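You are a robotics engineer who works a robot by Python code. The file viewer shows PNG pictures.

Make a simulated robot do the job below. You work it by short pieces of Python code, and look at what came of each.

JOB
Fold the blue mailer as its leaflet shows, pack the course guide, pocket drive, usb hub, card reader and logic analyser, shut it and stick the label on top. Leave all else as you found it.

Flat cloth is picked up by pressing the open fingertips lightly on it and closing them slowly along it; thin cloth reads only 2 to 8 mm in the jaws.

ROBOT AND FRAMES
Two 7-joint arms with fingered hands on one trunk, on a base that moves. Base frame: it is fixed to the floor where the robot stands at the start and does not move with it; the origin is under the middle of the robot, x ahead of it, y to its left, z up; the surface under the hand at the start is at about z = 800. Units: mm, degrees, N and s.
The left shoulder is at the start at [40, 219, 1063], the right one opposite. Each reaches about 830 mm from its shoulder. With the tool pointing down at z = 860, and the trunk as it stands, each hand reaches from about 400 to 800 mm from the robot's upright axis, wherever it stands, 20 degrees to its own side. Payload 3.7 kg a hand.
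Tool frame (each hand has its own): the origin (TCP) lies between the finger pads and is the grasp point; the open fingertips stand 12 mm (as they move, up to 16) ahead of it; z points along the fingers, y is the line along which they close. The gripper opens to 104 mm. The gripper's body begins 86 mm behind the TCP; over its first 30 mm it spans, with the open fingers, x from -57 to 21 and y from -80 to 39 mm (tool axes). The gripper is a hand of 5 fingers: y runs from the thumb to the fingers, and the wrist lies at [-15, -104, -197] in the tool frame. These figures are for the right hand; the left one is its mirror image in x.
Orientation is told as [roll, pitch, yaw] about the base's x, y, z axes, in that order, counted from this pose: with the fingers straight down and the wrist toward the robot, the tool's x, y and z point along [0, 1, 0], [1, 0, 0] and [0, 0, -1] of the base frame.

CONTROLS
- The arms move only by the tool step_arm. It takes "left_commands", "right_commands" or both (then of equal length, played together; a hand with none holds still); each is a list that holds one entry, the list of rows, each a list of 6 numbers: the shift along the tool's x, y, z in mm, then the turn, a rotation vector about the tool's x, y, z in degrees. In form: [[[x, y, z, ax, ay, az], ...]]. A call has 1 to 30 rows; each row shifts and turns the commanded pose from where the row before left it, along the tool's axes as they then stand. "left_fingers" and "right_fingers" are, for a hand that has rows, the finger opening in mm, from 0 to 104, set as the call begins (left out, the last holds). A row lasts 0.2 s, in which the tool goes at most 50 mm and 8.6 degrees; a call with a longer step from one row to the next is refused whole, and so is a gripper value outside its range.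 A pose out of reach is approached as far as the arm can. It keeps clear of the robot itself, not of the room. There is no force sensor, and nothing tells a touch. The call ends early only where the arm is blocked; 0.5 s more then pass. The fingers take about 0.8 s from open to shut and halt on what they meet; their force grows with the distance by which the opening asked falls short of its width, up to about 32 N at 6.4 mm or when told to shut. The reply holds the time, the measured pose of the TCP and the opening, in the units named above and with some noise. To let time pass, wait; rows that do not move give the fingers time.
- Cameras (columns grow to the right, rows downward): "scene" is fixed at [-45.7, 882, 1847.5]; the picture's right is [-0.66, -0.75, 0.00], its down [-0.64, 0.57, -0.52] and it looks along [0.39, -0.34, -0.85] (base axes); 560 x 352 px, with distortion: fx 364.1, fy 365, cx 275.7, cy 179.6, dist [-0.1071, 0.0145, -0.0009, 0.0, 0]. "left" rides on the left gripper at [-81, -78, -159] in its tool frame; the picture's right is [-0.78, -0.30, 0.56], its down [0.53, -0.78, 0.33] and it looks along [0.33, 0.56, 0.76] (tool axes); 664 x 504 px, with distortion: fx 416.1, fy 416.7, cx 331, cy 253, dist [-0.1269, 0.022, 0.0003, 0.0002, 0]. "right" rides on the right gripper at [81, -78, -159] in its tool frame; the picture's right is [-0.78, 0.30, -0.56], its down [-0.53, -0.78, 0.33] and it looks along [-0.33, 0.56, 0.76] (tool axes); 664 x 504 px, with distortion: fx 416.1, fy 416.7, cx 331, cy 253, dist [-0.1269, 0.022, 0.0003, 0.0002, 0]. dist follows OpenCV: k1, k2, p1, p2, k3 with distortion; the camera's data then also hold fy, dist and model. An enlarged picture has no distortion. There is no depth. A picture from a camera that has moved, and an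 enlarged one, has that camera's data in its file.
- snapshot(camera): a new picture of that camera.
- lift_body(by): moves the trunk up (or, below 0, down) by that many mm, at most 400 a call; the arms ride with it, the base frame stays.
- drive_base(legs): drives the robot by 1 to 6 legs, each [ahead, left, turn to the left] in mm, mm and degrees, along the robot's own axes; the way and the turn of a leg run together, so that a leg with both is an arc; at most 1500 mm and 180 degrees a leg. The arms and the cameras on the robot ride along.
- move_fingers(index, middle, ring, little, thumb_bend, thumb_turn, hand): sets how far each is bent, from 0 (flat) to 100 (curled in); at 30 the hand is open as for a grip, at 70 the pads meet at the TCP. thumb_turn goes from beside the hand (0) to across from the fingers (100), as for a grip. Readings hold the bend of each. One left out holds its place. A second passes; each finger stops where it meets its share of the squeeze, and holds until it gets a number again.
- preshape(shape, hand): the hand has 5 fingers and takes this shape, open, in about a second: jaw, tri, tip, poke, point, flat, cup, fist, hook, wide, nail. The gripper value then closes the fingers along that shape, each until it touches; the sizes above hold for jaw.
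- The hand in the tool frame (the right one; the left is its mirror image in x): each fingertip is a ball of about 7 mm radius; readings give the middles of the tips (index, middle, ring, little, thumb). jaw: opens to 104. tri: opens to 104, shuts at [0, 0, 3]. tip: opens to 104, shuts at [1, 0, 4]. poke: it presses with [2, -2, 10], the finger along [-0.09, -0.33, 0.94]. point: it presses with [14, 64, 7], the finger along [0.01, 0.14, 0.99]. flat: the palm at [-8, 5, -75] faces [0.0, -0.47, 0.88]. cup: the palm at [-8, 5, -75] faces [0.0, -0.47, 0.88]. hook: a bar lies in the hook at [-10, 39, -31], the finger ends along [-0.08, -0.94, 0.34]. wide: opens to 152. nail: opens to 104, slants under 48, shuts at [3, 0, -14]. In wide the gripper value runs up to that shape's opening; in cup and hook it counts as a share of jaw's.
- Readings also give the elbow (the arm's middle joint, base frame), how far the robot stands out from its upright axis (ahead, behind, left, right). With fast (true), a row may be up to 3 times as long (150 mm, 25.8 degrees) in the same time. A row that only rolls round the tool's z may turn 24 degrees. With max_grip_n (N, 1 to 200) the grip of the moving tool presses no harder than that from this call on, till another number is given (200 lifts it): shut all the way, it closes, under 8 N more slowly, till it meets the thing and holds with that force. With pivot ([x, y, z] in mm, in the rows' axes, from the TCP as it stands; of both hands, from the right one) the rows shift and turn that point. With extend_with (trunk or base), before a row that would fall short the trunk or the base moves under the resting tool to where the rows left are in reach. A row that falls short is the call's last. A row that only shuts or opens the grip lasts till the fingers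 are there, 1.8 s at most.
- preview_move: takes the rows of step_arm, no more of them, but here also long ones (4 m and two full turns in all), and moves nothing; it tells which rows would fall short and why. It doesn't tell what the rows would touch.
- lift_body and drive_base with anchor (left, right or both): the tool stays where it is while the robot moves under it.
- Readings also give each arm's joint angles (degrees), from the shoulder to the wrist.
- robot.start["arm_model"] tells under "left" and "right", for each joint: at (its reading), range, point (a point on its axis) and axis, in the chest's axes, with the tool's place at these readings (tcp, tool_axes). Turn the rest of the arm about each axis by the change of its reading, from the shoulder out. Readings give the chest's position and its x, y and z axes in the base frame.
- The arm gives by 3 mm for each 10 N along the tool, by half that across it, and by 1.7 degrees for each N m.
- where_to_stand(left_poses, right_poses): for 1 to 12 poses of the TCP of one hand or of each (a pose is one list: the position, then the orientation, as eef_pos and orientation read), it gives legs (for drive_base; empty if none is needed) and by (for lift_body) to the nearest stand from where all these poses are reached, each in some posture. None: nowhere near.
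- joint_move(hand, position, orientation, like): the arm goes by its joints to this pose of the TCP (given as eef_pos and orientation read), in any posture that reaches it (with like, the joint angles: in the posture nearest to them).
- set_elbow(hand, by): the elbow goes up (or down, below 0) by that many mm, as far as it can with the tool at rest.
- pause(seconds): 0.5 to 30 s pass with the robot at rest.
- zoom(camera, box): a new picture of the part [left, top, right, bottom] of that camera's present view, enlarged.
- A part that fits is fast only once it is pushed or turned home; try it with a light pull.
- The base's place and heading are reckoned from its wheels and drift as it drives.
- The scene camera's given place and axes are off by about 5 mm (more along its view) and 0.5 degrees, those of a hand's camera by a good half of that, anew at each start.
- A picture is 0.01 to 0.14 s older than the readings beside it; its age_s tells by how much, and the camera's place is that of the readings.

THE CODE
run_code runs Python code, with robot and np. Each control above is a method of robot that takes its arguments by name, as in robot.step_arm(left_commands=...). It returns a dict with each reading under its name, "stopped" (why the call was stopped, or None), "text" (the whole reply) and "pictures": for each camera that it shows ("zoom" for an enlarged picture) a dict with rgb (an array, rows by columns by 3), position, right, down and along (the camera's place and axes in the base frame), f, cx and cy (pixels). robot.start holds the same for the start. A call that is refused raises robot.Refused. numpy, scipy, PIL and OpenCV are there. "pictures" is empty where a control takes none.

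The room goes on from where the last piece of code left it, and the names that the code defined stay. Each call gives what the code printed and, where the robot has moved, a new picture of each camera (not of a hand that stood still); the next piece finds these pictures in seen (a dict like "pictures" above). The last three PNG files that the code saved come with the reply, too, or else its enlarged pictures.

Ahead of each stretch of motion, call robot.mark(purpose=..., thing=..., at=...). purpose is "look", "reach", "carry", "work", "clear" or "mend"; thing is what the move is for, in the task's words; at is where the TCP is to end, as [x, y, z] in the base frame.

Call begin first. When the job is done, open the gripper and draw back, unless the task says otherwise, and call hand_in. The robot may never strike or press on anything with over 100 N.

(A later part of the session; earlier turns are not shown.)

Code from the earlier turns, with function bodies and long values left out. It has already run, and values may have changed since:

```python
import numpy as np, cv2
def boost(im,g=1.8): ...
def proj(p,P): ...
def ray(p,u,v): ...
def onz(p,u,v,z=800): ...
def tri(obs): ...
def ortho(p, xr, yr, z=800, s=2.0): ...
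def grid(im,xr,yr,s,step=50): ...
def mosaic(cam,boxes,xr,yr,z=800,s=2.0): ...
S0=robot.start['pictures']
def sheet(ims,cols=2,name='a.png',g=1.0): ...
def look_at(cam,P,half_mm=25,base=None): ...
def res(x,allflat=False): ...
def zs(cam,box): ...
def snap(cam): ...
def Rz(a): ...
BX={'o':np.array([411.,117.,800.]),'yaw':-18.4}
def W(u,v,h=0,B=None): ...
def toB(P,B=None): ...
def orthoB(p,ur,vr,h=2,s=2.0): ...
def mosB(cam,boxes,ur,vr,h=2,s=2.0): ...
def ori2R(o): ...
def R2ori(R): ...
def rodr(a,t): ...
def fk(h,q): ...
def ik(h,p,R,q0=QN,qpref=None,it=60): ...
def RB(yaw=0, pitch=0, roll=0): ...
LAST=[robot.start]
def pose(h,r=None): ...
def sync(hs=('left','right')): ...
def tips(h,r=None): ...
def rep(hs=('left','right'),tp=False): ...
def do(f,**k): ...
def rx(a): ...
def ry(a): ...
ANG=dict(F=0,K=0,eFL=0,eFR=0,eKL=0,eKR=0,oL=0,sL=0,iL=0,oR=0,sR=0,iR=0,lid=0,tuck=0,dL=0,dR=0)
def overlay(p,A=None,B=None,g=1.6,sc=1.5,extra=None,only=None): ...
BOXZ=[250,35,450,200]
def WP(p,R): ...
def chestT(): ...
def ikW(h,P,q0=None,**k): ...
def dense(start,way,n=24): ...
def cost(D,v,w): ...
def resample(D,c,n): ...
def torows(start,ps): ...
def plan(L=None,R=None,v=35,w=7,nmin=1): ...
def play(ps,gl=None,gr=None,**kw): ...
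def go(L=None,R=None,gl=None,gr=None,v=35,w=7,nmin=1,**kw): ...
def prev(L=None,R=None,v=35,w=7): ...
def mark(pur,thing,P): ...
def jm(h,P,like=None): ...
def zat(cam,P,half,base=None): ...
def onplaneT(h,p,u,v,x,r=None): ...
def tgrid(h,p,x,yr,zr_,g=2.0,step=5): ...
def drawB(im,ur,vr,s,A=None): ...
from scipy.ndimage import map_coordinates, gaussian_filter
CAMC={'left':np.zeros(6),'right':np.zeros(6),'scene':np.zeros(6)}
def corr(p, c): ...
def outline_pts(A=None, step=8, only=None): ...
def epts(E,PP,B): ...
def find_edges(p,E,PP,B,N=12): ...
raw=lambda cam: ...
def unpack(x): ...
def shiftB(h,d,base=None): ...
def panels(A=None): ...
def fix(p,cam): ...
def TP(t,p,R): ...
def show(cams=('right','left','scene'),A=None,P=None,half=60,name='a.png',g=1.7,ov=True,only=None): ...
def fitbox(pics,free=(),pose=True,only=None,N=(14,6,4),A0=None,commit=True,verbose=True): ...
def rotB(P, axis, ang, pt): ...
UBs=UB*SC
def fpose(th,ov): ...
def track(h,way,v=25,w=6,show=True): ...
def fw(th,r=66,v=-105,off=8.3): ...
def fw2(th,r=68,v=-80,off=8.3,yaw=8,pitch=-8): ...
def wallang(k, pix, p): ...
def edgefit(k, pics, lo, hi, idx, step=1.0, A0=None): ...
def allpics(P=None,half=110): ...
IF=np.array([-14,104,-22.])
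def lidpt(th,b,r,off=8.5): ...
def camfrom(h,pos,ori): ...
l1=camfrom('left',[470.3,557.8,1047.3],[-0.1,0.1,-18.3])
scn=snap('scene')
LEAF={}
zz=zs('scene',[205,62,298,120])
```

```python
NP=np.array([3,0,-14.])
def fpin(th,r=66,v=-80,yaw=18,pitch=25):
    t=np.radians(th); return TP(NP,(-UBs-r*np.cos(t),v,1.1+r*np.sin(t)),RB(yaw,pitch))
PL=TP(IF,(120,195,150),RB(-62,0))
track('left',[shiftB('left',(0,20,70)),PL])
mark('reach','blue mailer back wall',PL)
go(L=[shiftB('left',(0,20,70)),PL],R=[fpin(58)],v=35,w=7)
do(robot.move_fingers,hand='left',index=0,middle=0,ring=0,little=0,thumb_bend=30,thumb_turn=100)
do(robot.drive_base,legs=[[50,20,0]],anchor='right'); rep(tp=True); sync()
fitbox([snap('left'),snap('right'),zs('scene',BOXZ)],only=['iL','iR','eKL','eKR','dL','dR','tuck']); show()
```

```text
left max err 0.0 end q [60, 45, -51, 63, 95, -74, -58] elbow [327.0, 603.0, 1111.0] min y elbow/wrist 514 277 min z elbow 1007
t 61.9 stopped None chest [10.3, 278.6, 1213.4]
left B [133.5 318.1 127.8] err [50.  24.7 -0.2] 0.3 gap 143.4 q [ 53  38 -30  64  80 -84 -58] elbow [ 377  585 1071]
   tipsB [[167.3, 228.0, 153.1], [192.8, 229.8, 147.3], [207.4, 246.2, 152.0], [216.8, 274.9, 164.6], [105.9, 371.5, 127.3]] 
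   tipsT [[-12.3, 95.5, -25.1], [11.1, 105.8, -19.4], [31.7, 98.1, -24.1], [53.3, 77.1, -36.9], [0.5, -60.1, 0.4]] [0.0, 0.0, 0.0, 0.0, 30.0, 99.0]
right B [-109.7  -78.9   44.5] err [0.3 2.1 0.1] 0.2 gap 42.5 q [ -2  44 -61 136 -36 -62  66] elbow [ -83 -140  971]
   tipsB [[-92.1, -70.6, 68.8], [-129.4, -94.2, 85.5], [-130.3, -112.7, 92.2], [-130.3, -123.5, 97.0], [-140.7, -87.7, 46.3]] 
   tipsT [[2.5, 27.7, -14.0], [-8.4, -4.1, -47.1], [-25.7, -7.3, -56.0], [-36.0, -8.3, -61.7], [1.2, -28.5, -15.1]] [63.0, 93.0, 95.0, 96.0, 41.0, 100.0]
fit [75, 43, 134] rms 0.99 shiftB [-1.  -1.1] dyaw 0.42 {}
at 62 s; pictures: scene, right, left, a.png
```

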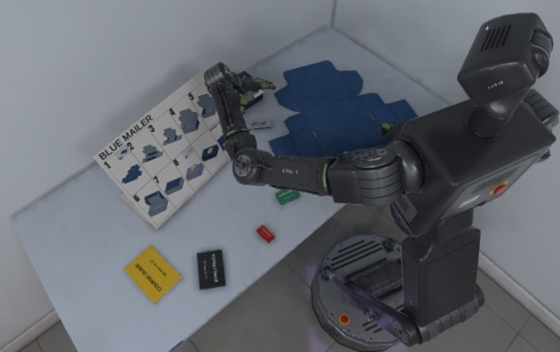

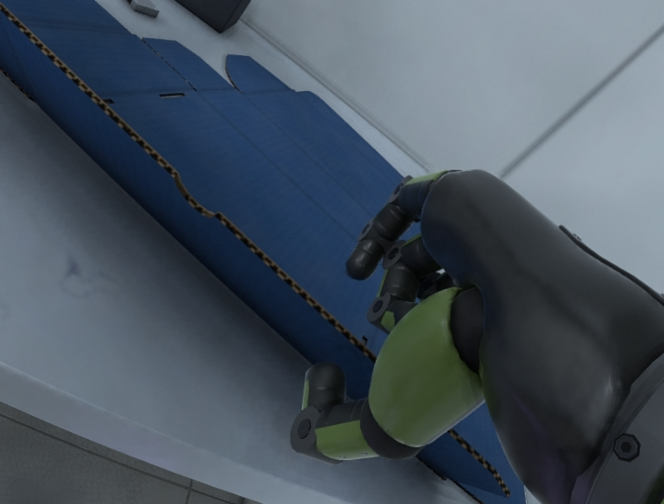

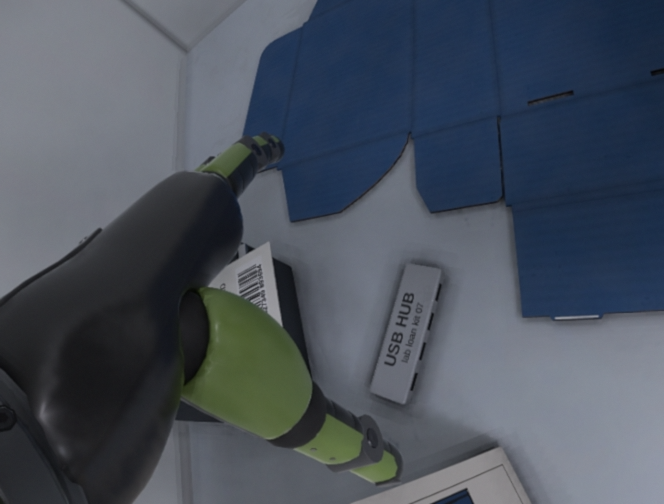

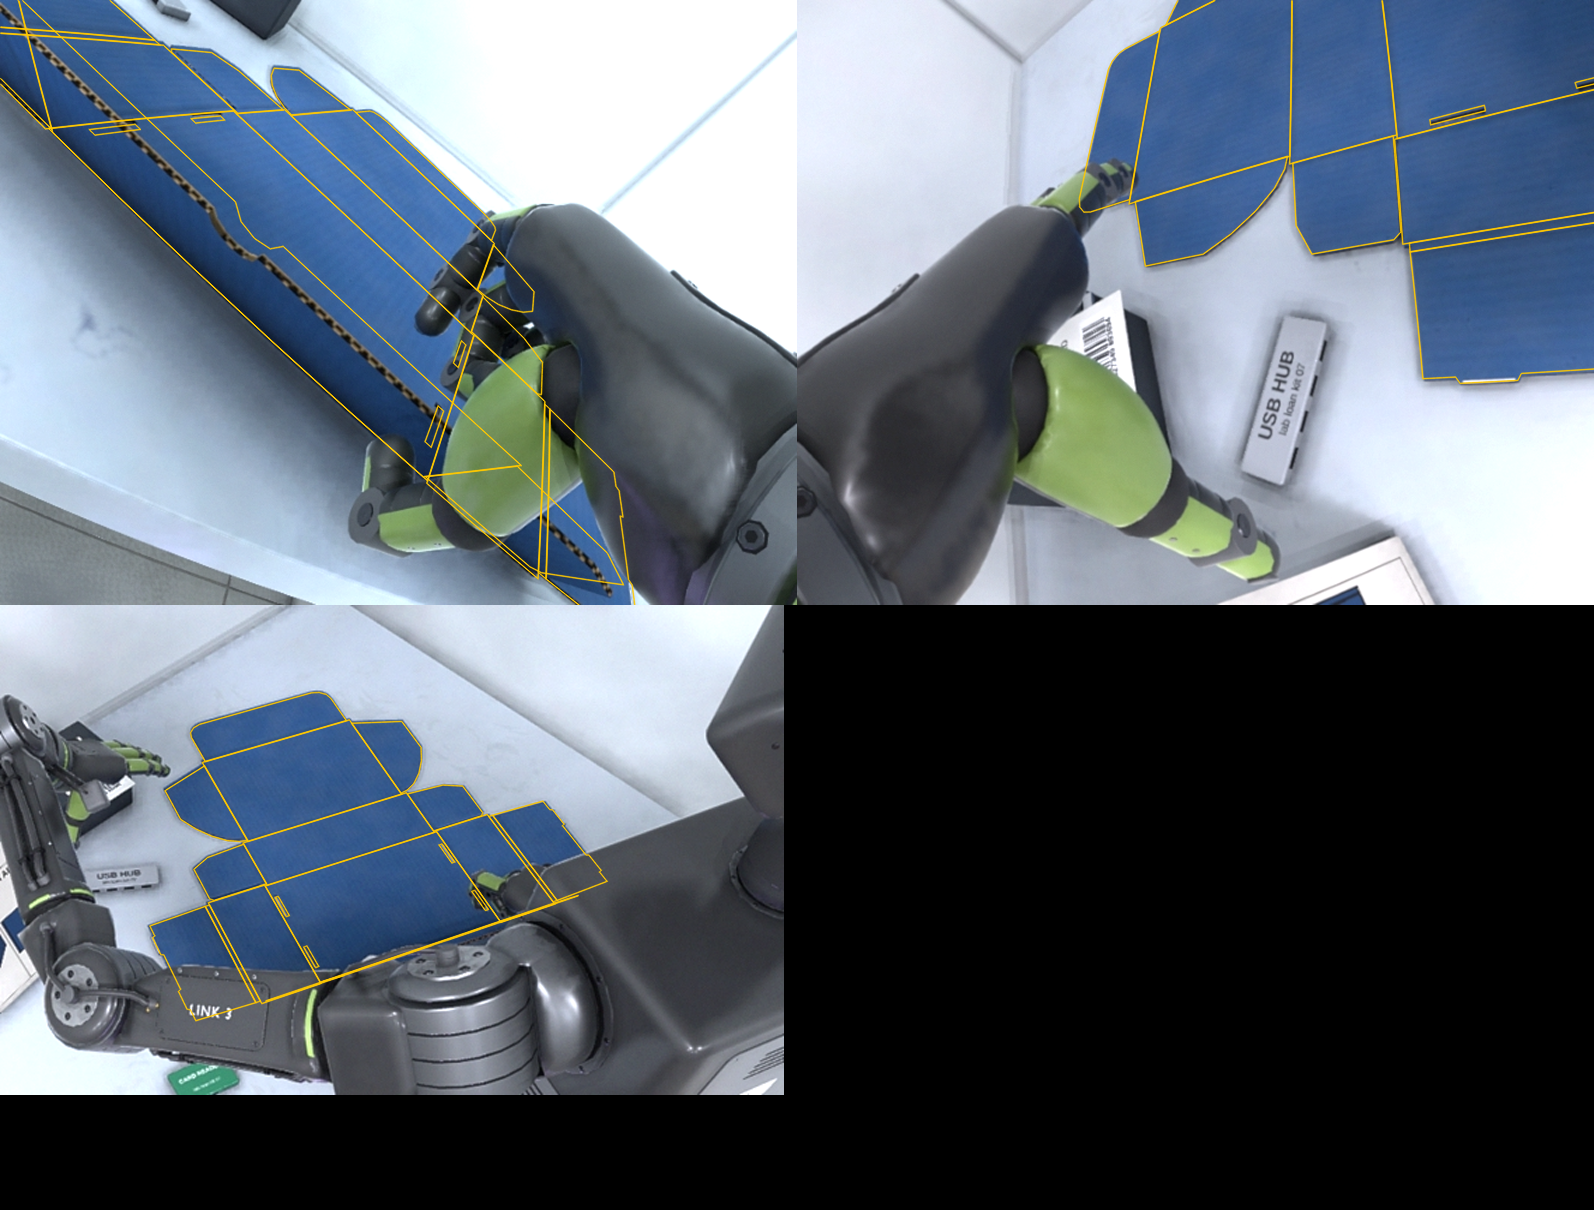

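```python
ANG['F']=edgefit('F',[snap('right')],30,80,{'F':[1,7]},0.5)
pl=snap('left'); zz=zs('scene',[205,62,298,120])
X,e=tri([(zz,355,181),(pl,269,242)]); print('label near right',X.round(),e,toB(X).round())
print(toB(onz(pl,408,264,816)).round(),toB(onz(pl,440,270,816)).round())
```

```text
F per camera [(53.0, 0.03)]
label near right [724. 268. 872.] [np.float64(2.5905907947311833), np.float64(2.5905907947310722)] [247. 238.  70.]
[153. 248.  14.] [128. 255.  14.]
at 62 s; pictures: 363_zoom.png
```

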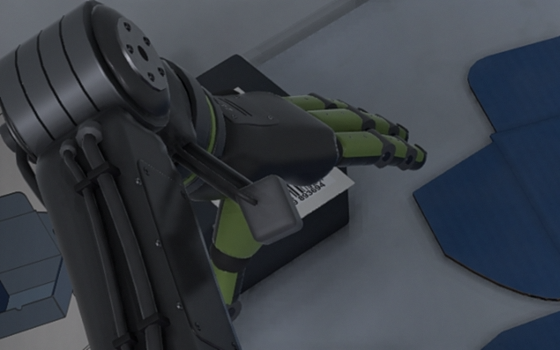

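```python
for n,(u,v),x in(('tip',(419,157),-12),('DIP',(409,160),-20),('PIP',(385,158),-19),('housing end',(338,152),-17),('housing top',(335,135),-3),('flange',(213,150),-25),('cam',(270,212),-81)):
    print(n,onplaneT('left',zz,u,v,x).round())
ims=[overlay(look_at('scene',tips('left')[0]-[20,-40,-30],60,snap('scene')),only=['x'],sc=2,g=2.2,extra=tips('left'))]
sheet(ims,1,'a.png')
```

```text
tip [-12.  99. -28.]
DIP [-20.  82. -44.]
PIP [-19.  63. -58.]
housing end [-17.  28. -87.]
housing top [ -3.  41. -82.]
flange [ -25.  -67. -163.]
cam [ -81.  -85. -171.]
at 62 s; pictures: a.png
```

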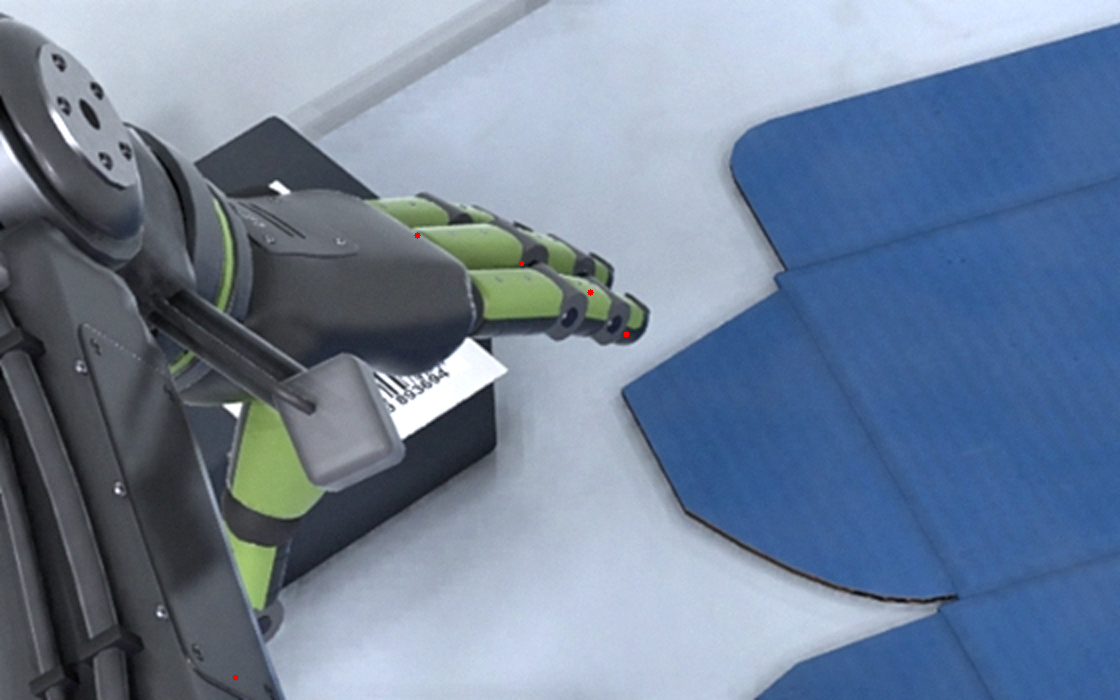

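```python
MCP=np.array([[6,24,-88],[-11,29,-87],[-28,25,-89],[-44,14,-94.]]); FL=np.array([[45,27,21],[49,30,22],[46,28,21],[38,23,20.]])
def fchain(m,t,L):
    d=t-m; c=np.hypot(d[1],d[2]); best=None
    for f in np.radians(np.arange(0,110,2)):
        a=np.array([0,f,1.75*f]); P=np.cumsum(L[:,None]*np.stack([np.cos(a),np.sin(a)],1),0); e=abs(np.linalg.norm(P[-1])-c)
        if best is None or e<best[0]: best=(e,P)
    P=best[1]; r=np.arctan2(d[2],d[1])-np.arctan2(P[-1,1],P[-1,0]); Q=P@np.array([[np.cos(r),np.sin(r)],[-np.sin(r),np.cos(r)]])
    return [m]+[np.array([m[0]+d[0]*k,m[1]+q[0],m[2]+q[1]]) for q,k in zip(Q[:2],(.5,.8))]+[t]
def handpts(h,tp):
    tp=np.array(tp,float)*([-1,1,1] if h=='left' else [1,1,1]); S=[]
    def cap(n,a,b,r,r2=None):
        a=np.array(a,float);b=np.array(b,float);k=max(2,int(np.linalg.norm(b-a)/6)+1)
        for f in np.linspace(0,1,k): S.append((n,a+(b-a)*f,r+((r2 or r)-r)*f))
    for i,n in enumerate(('index','middle','ring','little')):
        c=fchain(MCP[i],tp[i],FL[i]); cap(n,c[0],c[1],9.5); cap(n,c[1],c[2],9); cap(n+'tip',c[2],c[3],8,7)
        cap('palm',[MCP[i][0]*.8-3,-55,-145],MCP[i]+[0,-3,-6],22,15)
    t=tp[4]; mc=np.array([t[0]*.5,-47,-50.]); d=t-mc; L=np.linalg.norm(d); n=np.array([0,-d[2],d[1]])/L; bul=np.sqrt(max(0,28**2-(L/2)**2)); ip=mc+d*.62+n*bul
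    cap('thenar',[0,-38,-108],mc+[0,3,-14],18,16); cap('thumb',mc,ip,9.5); cap('thumbtip',ip,t,8.5,7.3)
    cap('wrist',[-15,-75,-158],[-15,-104,-197],42,52); cap('cam',[81,-80,-163],[81,-86,-172],29); cap('cam',[20,-80,-170],[70,-85,-170],9)
    P=np.array([s[1] for s in S])*([-1,1,1] if h=='left' else [1,1,1])
    return [s[0] for s in S],P,np.array([s[2] for s in S])
def polydist(X,P):
    o=P[0]; c=P.mean(0); n=np.linalg.svd(P-c)[2][2]; e1=(P[1]-P[0])/np.linalg.norm(P[1]-P[0]); e2=np.cross(n,e1)
    Q=np.stack([(P-o)@e1,(P-o)@e2],1).astype(np.float32); x=np.stack([(X-o)@e1,(X-o)@e2],1); z=(X-o)@n
    A=Q;Bq=np.roll(Q,-1,0);D=Bq-A; t=np.clip(((x[:,None]-A)*D).sum(2)/((D*D).sum(1)+1e-9),0,1); de=np.linalg.norm(x[:,None]-A-t[...,None]*D,axis=2).min(1)
    y=x[:,1:2]; cr=((A[:,1]>y)!=(Bq[:,1]>y))&(x[:,0:1]<A[:,0]+(y-A[:,1])*D[:,0]/(D[:,1]+1e-12)); ins=cr.sum(1)%2==1
    return np.hypot(z,np.where(ins,0,de))
def handW(h,P,tp=None):
    n,X,r=handpts(h,tp if tp is not None else LAST[0][h+'_fingertips']); return n,X@P[1].T+P[0],r
def clear(h,P,A=None,tp=None,tilt=0,lim=15,other=None,otp=None,tag=''):
    n,X,r=handW(h,P,tp); XB=(X-BX['o'])@Rz(BX['yaw']); out=[]
    for k,Q in panels(A).items():
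        if k.startswith('slot') or k in('sL','sR'): continue
        if tilt: Q=(Q-[-UBs,0,0])@ry(-tilt).T+[-UBs,0,0]
        d=polydist(XB,Q)-r-1.2; j=d.argmin()
        if d[j]<lim: out.append(f'{k}:{n[j]} {d[j]:.0f}')
    d=XB[:,2]-r; j=d.argmin()
    if d[j]<lim: out.append(f'table:{n[j]} {d[j]:.0f}')
    if other is not None:
        o='left' if h=='right' else 'right'; n2,X2,r2=handW(o,other,otp); D=np.linalg.norm(X[:,None]-X2[None],axis=2)-r[:,None]-r2[None]; i,j=np.unravel_index(D.argmin(),D.shape)
        if D[i,j]<lim+25: out.append(f'HAND {n[i]}/{n2[j]} {D[i,j]:.0f}')
    print(tag,h,toB(P[0]).round().astype(int).tolist(),'; '.join(out))
IF=np.array(LAST[0]['left_fingertips'][0])
for p in((172,195,110),(172,190,66),(180,150,62),(187,105,62)):
    clear('left',TP(IF,p,RB(-68,0)),{'K':-3,'lid':-2,'F':33},tilt=20,lim=25)
mark('work','blue mailer front wall',fpin(21,66,pitch=28))
go(R=[fpin(53)],v=10); go(gr=0,max_grip_n=10); rep(('right',),True)
go(R=[fpin(a,65.5,pitch=25+(53-a)/10) for a in(46,40,34,28,22)],v=7); rep(('right',),True)
show(ov=False)
```

```text
left [148, 288, 85] dL:middletip 11
 left [148, 283, 41] 
 left [156, 243, 37] eKL:index 22; dL:middle 0
 left [163, 198, 37] K:index 24; lid:index 3; dL:little -9
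t 66.0 stopped None chest [9.6, 278.0, 1214.0]
right B [-115.4  -80.8   42.6] err [-0.7  0.3  1.5] 0.4 gap 0.2 q [ -3  45 -61 136 -38 -61  67] elbow [ -95 -141  978]
   tipsB [[-118.1, -78.0, 55.9], [-138.3, -96.0, 89.4], [-139.7, -114.9, 95.4], [-139.1, -124.6, 99.6], [-133.9, -83.4, 51.5]] 
   tipsT [[3.4, 4.2, -12.7], [-7.5, -3.9, -53.6], [-25.1, -7.9, -62.1], [-34.5, -8.3, -66.9], [3.2, -12.8, -15.9]] [76.0, 97.0, 99.0, 100.0, 50.0, 100.0]
t 67.5 stopped None chest [9.2, 278.0, 1214.0]
right B [-135.3  -80.3   15.5] err [-0.2  0.5  2.2] 0.4 gap 1.6 q [-10  44 -62 131 -52 -55  76] elbow [-117 -129  978]
   tipsB [[-140.1, -77.1, 31.1], [-160.4, -97.0, 65.8], [-160.7, -114.8, 70.5], [-159.6, -127.3, 75.0], [-154.5, -83.8, 20.7]] 
   tipsT [[4.5, 4.3, -15.4], [-8.0, -1.5, -58.1], [-24.8, -4.3, -65.0], [-37.0, -4.6, -70.3], [2.6, -14.5, -13.8]] [77.0, 100.0, 100.0, 100.0, 50.0, 100.0]
at 67 s; pictures: scene, right, a.png
```

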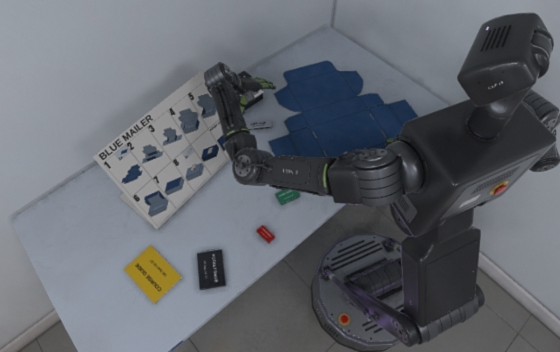

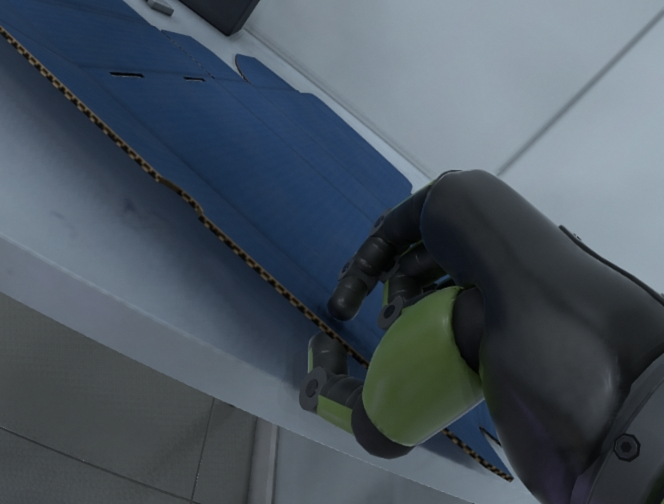

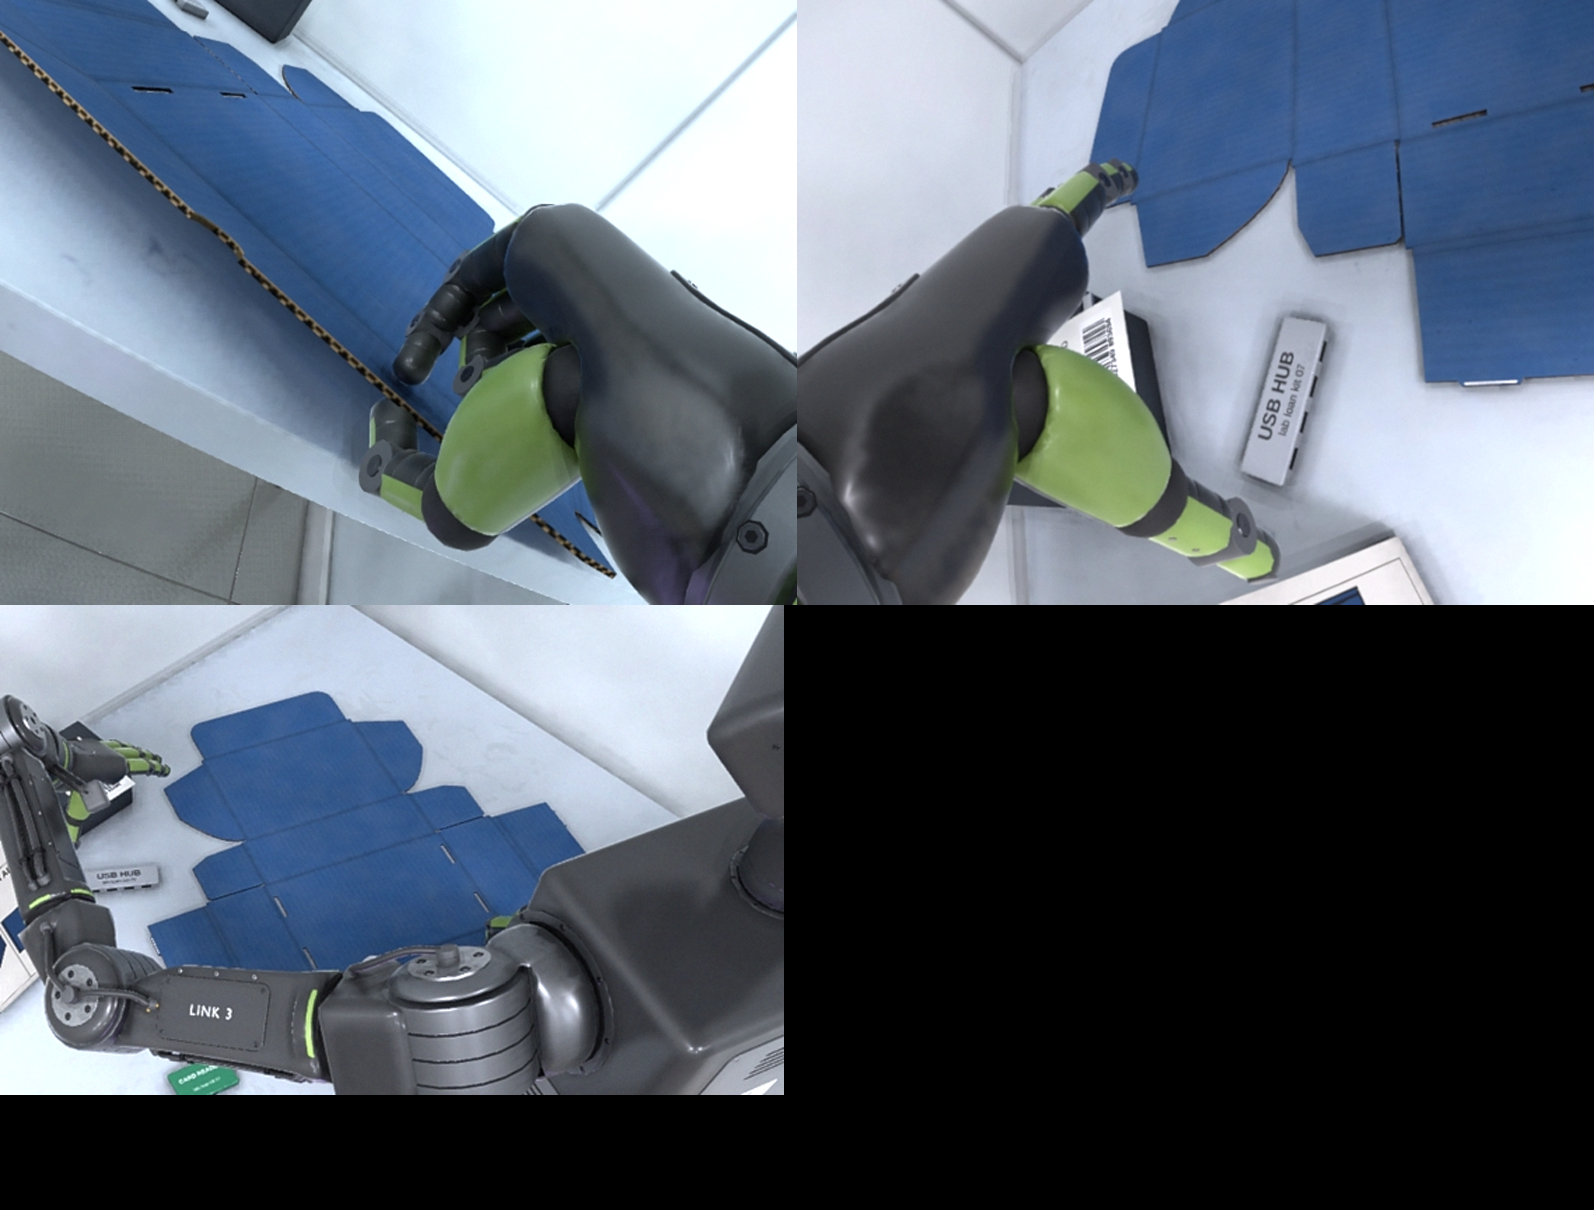

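```python
ANG['F']=22
fitbox([snap('left'),zs('scene',BOXZ)],only=['iL','iR','eKL','eKR','dL','dR','tuck'],commit=False)
pr=snap('right'); sc0=snap('scene')
sheet([overlay(zs('right',[0,0,330,250]),sc=1.2),overlay(zs('left',[380,60,660,330]),sc=1.2),overlay(look_at('scene',W(80,150,0),70,sc0),sc=1.4,g=2.2),overlay(look_at('scene',W(80,-150,0),70,sc0),sc=1.4,g=2.2)],2,'a.png')
```

```text
fit [75, 133] rms 0.7 shiftB [-1.   0.1] dyaw -0.2 {}
at 67 s; pictures: a.png
```

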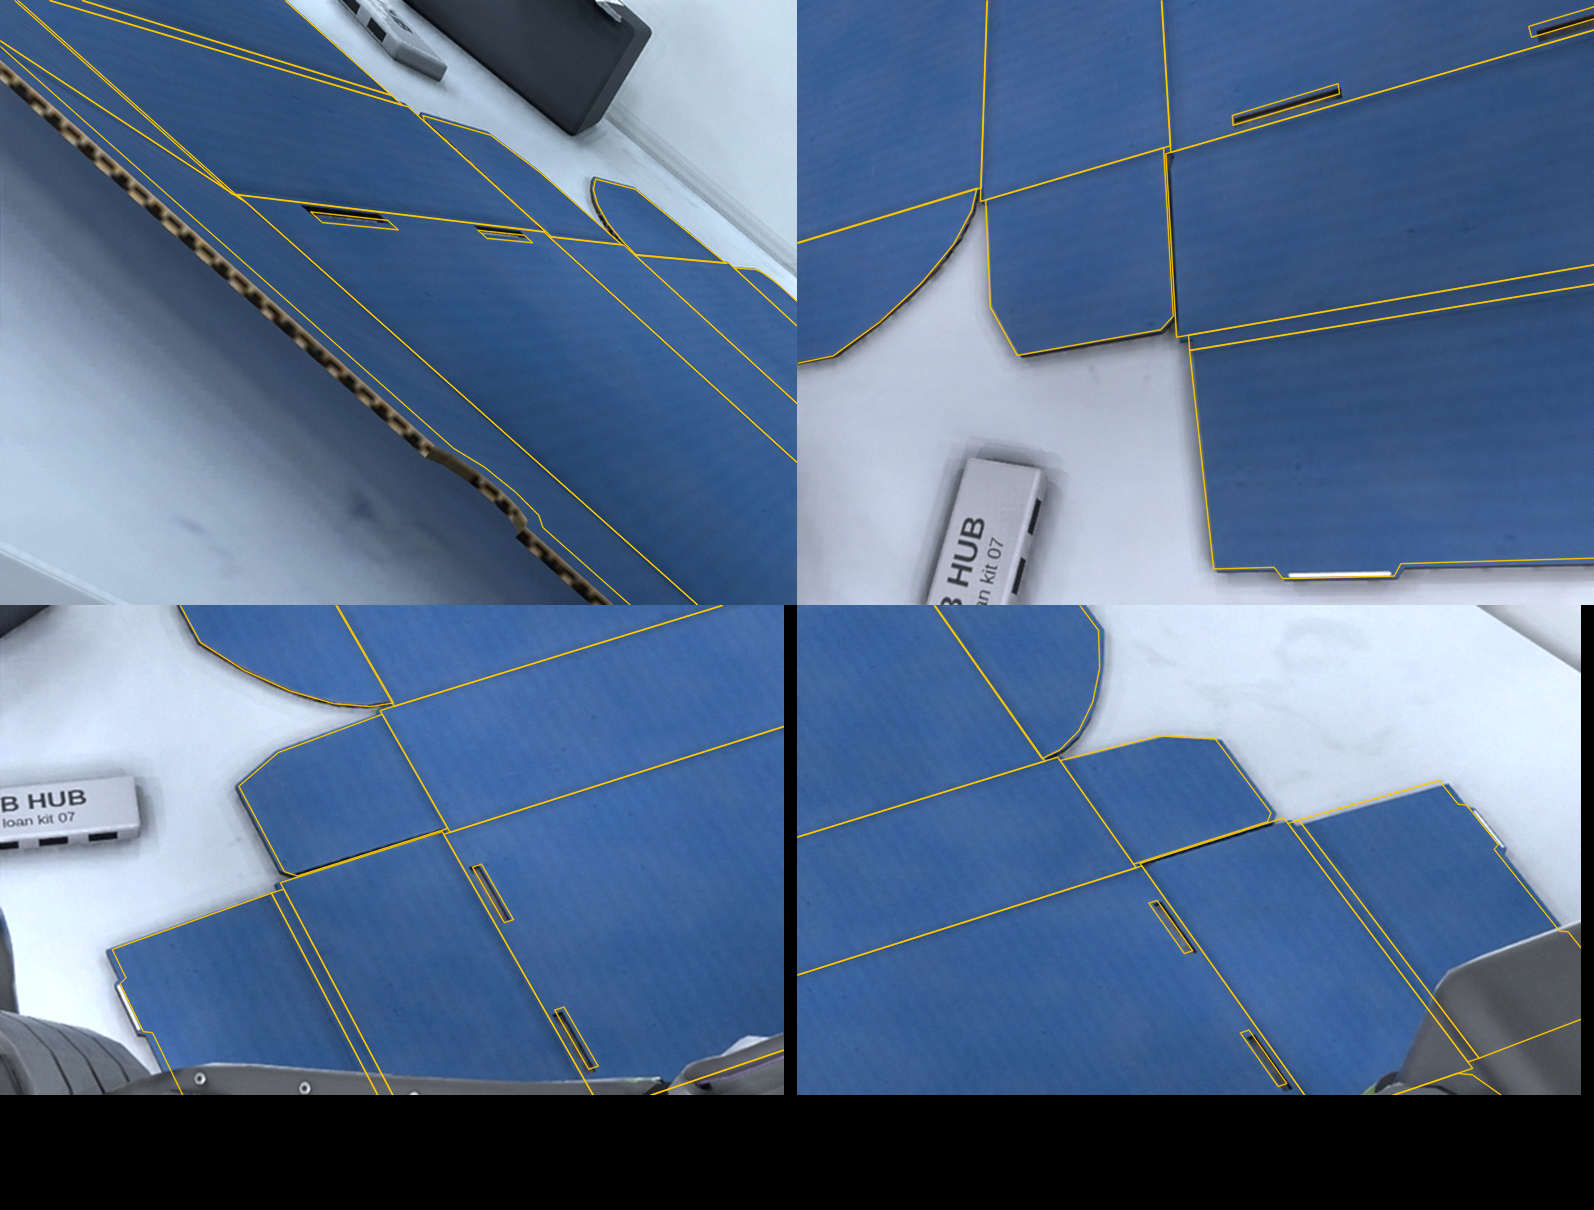

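```python
mark('mend','blue mailer front wall',fpin(50))
go(R=[fpin(a,66,pitch=27) for a in(28,34,40,46)],gr=30,v=7); rep(('right',),True)
ANG['F']=edgefit('F',[snap('right')],10,80,{'F':[1,7]},0.5); show(('right',))
```

```text
t 68.7 stopped None chest [9.6, 278.1, 1213.9]
right B [-121.8  -80.6   35.5] err [-1.4  0.2 -0.6] 0.1 gap 30.5 q [ -6  45 -61 135 -43 -58  70] elbow [-102 -137  976]
   tipsB [[-109.7, -74.3, 58.7], [-142.9, -97.4, 76.9], [-143.9, -114.5, 84.1], [-143.8, -126.9, 89.3], [-149.0, -87.0, 38.4]] 
   tipsT [[2.3, 22.5, -14.6], [-9.4, -3.8, -48.4], [-25.4, -6.1, -57.6], [-37.2, -7.1, -63.9], [2.4, -23.5, -15.2]] [70.0, 94.0, 97.0, 98.0, 50.0, 100.0]
F per camera [(38.5, 0.03)]
at 69 s; pictures: scene, right, a.png
```

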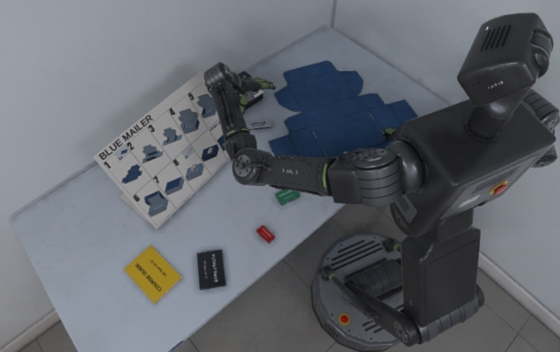

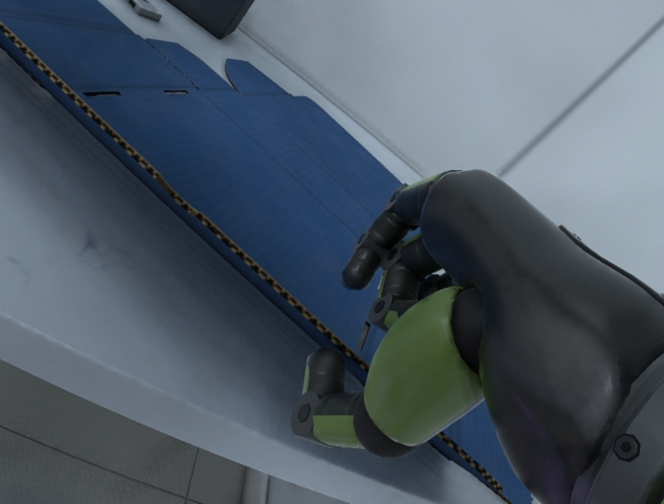

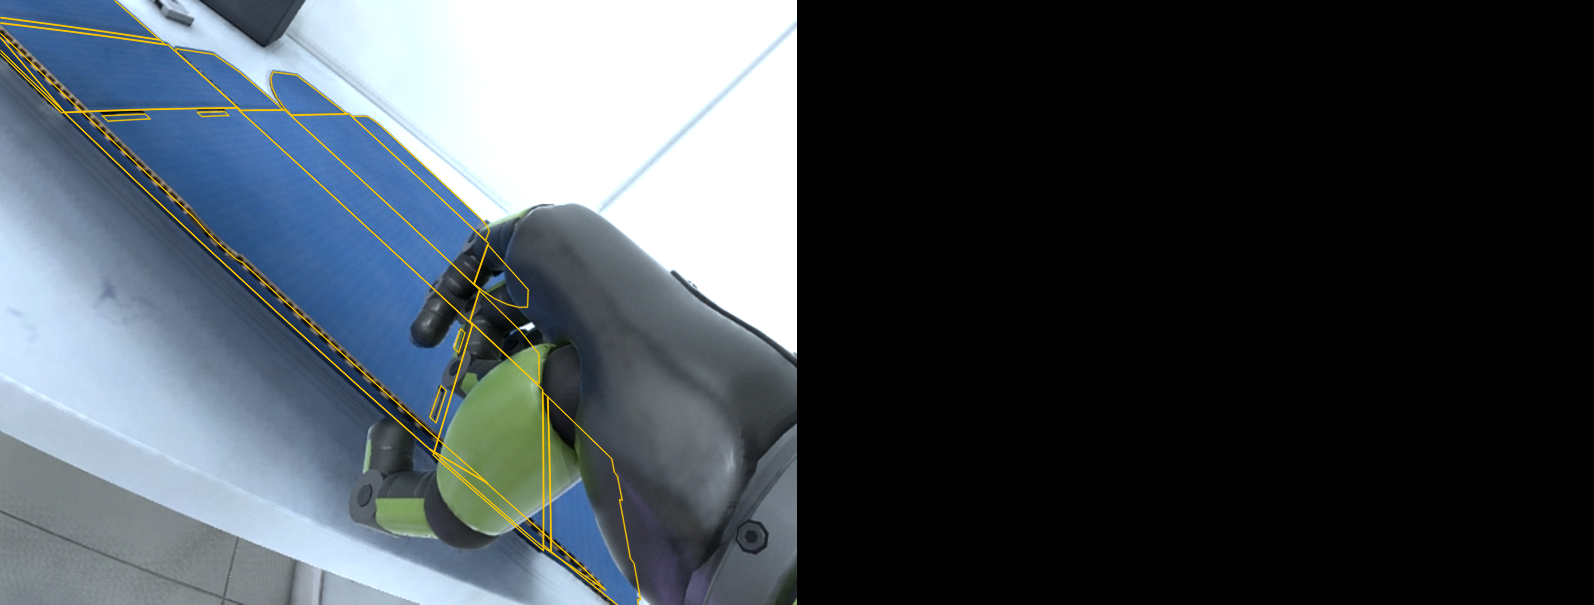

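```python
OBS={'leaflet':np.array([[624,442,800],[553,862,800],[711,886,1061],[782,466,1061.]]),
'hub':np.array([[712,386,816],[690,403,816],[626,320,816],[653,302,816.]]),
'dispTop':np.array([[757,252,868],[757,368,868],[860,368,868],[860,252,868.]]),'dispFront':np.array([[757,252,800],[757,368,800],[757,368,868],[757,252,868.]]),'dispRight':np.array([[757,252,800],[860,252,800],[860,252,868],[757,252,868.]]),
'label':np.array([[724,268,872],[724,345,872],[830,345,872],[830,268,872.]]),
'reader':np.array([[388,436,815],[340,444,815],[357,510,815],[405,497,815.]]),
'wallR':np.array([[-900,-320,0],[950,-320,0],[950,-320,2000],[-900,-320,2000.]])}
def obs(h,P,tp=None,lim=30,tag=''):
    n,X,r=handW(h,P,tp); out=[]
    for k,Q in OBS.items():
        d=polydist(X,Q)-r; j=d.argmin()
        if d[j]<lim: out.append(f'{k}:{n[j]} {d[j]:.0f}')
    q,e,pts=ikW(h,P,LAST[0][h+'_joint angles']); 
    print('    q',q.round().astype(int).tolist(),'e',round(e),'elb',pts[3].round().astype(int).tolist(),'; '.join(out))
for p,R in(((-133,-25,42),RB(8,27)),((-112,-25,120),RB(5,18)),((-91,-25,198),RB(0,10)),((-91,-25,198),RB(-10,5))): obs('right',TP(NP,p,R))
tpf=[list(t) for t in LAST[0]['left_fingertips']]; tpf[4]=[-42,10,-70]
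def clearT(h,P,H,tp,A):
    # blank with its front edge lifted by H, far end on the table
    o=BX['o'].copy(); tau=np.degrees(np.arcsin(H/477))+2.7; BX['o']=W(477*(1-np.cos(np.radians(tau))),0,H)
    n,X,r=handW(h,P,tp); XB=(X-BX['o'])@Rz(BX['yaw']); BX['o']=o; out=[]
    for k,Q in panels(A).items():
        if k.startswith('slot'): continue
        Q=(Q-[-UBs,0,0])@ry(tau).T+[-UBs,0,0]; d=polydist(XB,Q)-r-1.2; j=d.argmin()
        if d[j]<20: out.append(f'{k}:{n[j]} {d[j]:.0f}')
    print(out)
for p in((178,200,110),(178,200,35),(182,160,32),(186,110,32)):
    P=TP(IF,p,RB(-60,0)); clearT('left',P,140,tpf,{'K':3,'lid':2,'F':45}); obs('left',P,tpf)
```

```text
q [-14, 22, -58, 128, -54, -65, 62] e 0 elb [-115, -25, 921] 
    q [-12, 5, -48, 140, -40, -82, 31] e 0 elb [-79, 61, 901] 
    q [1, -16, -43, 142, -42, -106, 12] e 0 elb [28, 145, 914] 
    q [2, -22, -43, 137, -51, -111, 15] e 0 elb [44, 173, 926] 
[]
    q [54, 41, -47, 64, 88, -70, -54] e 0 elb [377, 591, 1080] 
['eKL:index 16', 'iL:thumbtip 6']
    q [48, 34, -40, 54, 83, -67, -64] e 0 elb [366, 563, 1044] label:little 13
['eKL:index -6', 'dL:ringtip 11', 'oL:thumbtip 12', 'sL:thumbtip 12', 'iL:thenar -3']
    q [48, 31, -43, 56, 81, -64, -59] e 0 elb [367, 549, 1038] label:little 24
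['K:index 4', 'eKL:index -11', 'lid:index 8', 'dL:middle -9', 'oL:thenar 9', 'sL:thenar 6', 'iL:thenar -1']
    q [48, 28, -46, 59, 78, -62, -52] e 0 elb [370, 530, 1035]
at 69 s; pictures: none, as the robot has not moved
```

```python
P1=fpin(39,64,-35,yaw=10,pitch=30); P2=TP(NP,(-124,-35,85),RB(8,24)); P3=TP(NP,(-112,-35,126),RB(5,16))
do(robot.preshape,shape='flat',hand='left'); rep(('left',),True)
IF=np.array(LAST[0]['left_fingertips'][0])
for p in((170,198,110),(172,192,14.5),(176,160,14.5),(182,112,15)):
    P=TP(IF,p,RB(-60,0)); clearT('left',P,70,None,{'K':2,'lid':1,'F':45}); obs('left',P)
prev(R=[P1,P2,P3])
```

```text
t 69.6 stopped None chest [9.5, 278.1, 1213.9]
left B [135.9 316.4 128.5] err [-0.9 -1.8  0.7] 0.0 gap 0.0 q [ 53  38 -30  64  80 -84 -58] elbow [ 377  585 1071]
   tipsB [[169.0, 226.0, 153.8], [194.5, 227.6, 148.0], [209.3, 244.0, 152.7], [219.1, 274.2, 164.4], [119.3, 248.3, 173.8]] 
   tipsT [[-12.3, 95.5, -25.1], [11.1, 105.8, -19.4], [31.7, 98.1, -24.1], [54.3, 75.8, -36.0], [-46.3, 52.8, -45.0]] [0.0, 0.0, 0.0, 0.0, 33.0, 16.0]
[]
    q [53, 42, -47, 67, 88, -69, -53] e 0 elb [372, 599, 1079] 
['eKL:thumbtip 3', 'iL:thumb 4']
    q [45, 32, -39, 53, 81, -65, -65] e 0 elb [360, 559, 1032] hub:middle 25; label:little 28
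['eKL:thumbtip -9', 'dL:ringtip 0', 'oL:thumb 17', 'sL:thumb 19', 'iL:thenar 1']
    q [46, 31, -41, 56, 80, -63, -60] e 0 elb [361, 548, 1029] 
['K:index 1', 'eKL:thumb -9', 'lid:indextip -3', 'dL:indextip -8', 'oL:thumb 8', 'sL:thumb 10', 'iL:thenar 5']
    q [47, 27, -45, 57, 77, -61, -54] e 0 elb [365, 528, 1027] 
PREVIEW 4 every row is in reach
right fingertips at the last pose, as now bent (base frame): [[313.0, 128.0, 934.0], [276.0, 127.0, 959.0], [267.0, 113.0, 966.0], [262.0, 103.0, 972.0], [269.0, 141.0, 922.0]]
at 70 s; pictures: scene, left
```

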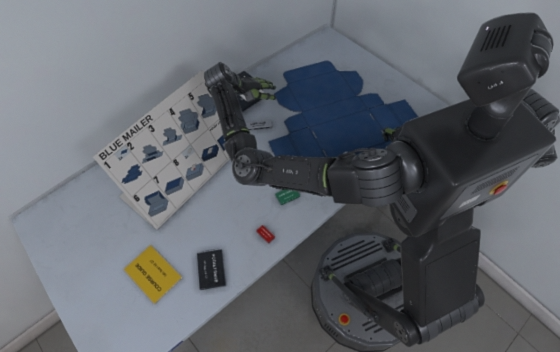

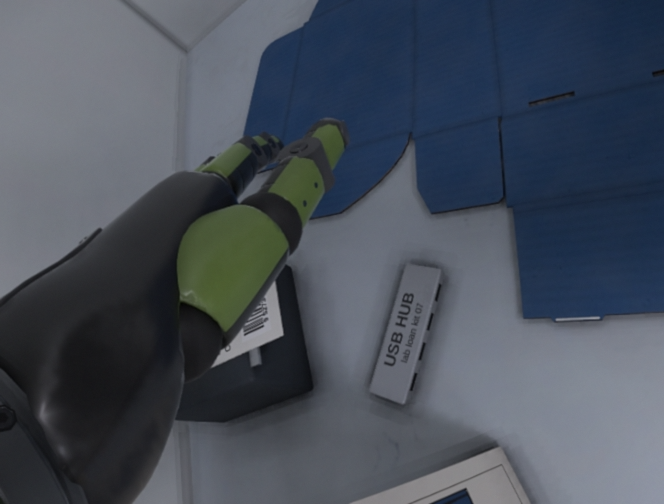

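```python
mark('work','blue mailer',P3)
go(R=[P1],v=20); go(gr=0,max_grip_n=18); rep(('right',))
go(R=[P2,P3],v=16); rep(('right',))
do(robot.drive_base,legs=[[-46,-30,0]]); sync()
do(robot.move_fingers,hand='left',thumb_bend=30,thumb_turn=100); rep(tp=True)
show(ov=False)
```

```text
t 72.9 stopped None chest [9.6, 278.5, 1214.1]
right B [-123.   -34.7   30.2] err [0.8 2.1 0.9] 0.2 gap 2.0 q [ -8  30 -64 128 -56 -66  70] elbow [-99 -66 931]
t 75.2 stopped None chest [10.2, 277.4, 1215.2]
right B [-109.3  -36.9  112. ] err [-1.5  0.7 -0.5] 0.3 gap 0.0 q [  1  16 -56 142 -33 -95  44] elbow [-26 -15 904]
t 78.0 stopped None chest [-44.3, 264.7, 1215.9]
left B [ 88.6 287.2 128.3] err [-0.3 -0.1 -1.2] 0.0 gap 123.8 q [ 52  38 -30  64  80 -84 -58] elbow [ 323  573 1075]
   tipsB [[121.6, 196.9, 153.8], [146.8, 199.5, 148.2], [161.9, 214.8, 152.7], [171.4, 245.4, 166.1], [1.3, 264.0, 161.3]] 
   tipsT [[-12.3, 95.5, -25.1], [11.3, 104.7, -19.6], [31.7, 98.1, -24.1], [54.2, 75.4, -37.6], [-88.2, -19.5, -32.9]] [0.0, 0.0, 0.0, 0.0, 32.0, 28.0]
right B [-154.   -67.7  112.1] err [ 1.9  1.6 -0.3] 0.1 gap 0.0 q [  2  16 -56 142 -32 -95  43] elbow [-82 -26 906]
   tipsB [[-153.8, -64.1, 126.6], [-171.6, -78.9, 168.4], [-173.2, -94.8, 173.7], [-174.4, -106.8, 177.7], [-167.5, -65.5, 123.8]] 
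   tipsT [[3.6, 4.5, -13.8], [-9.6, -2.3, -59.2], [-25.3, -3.7, -65.1], [-37.2, -4.7, -69.6], [3.4, -9.6, -14.9]] [76.0, 100.0, 100.0, 100.0, 50.0, 100.0]
at 78 s; pictures: scene, right, left, a.png
```

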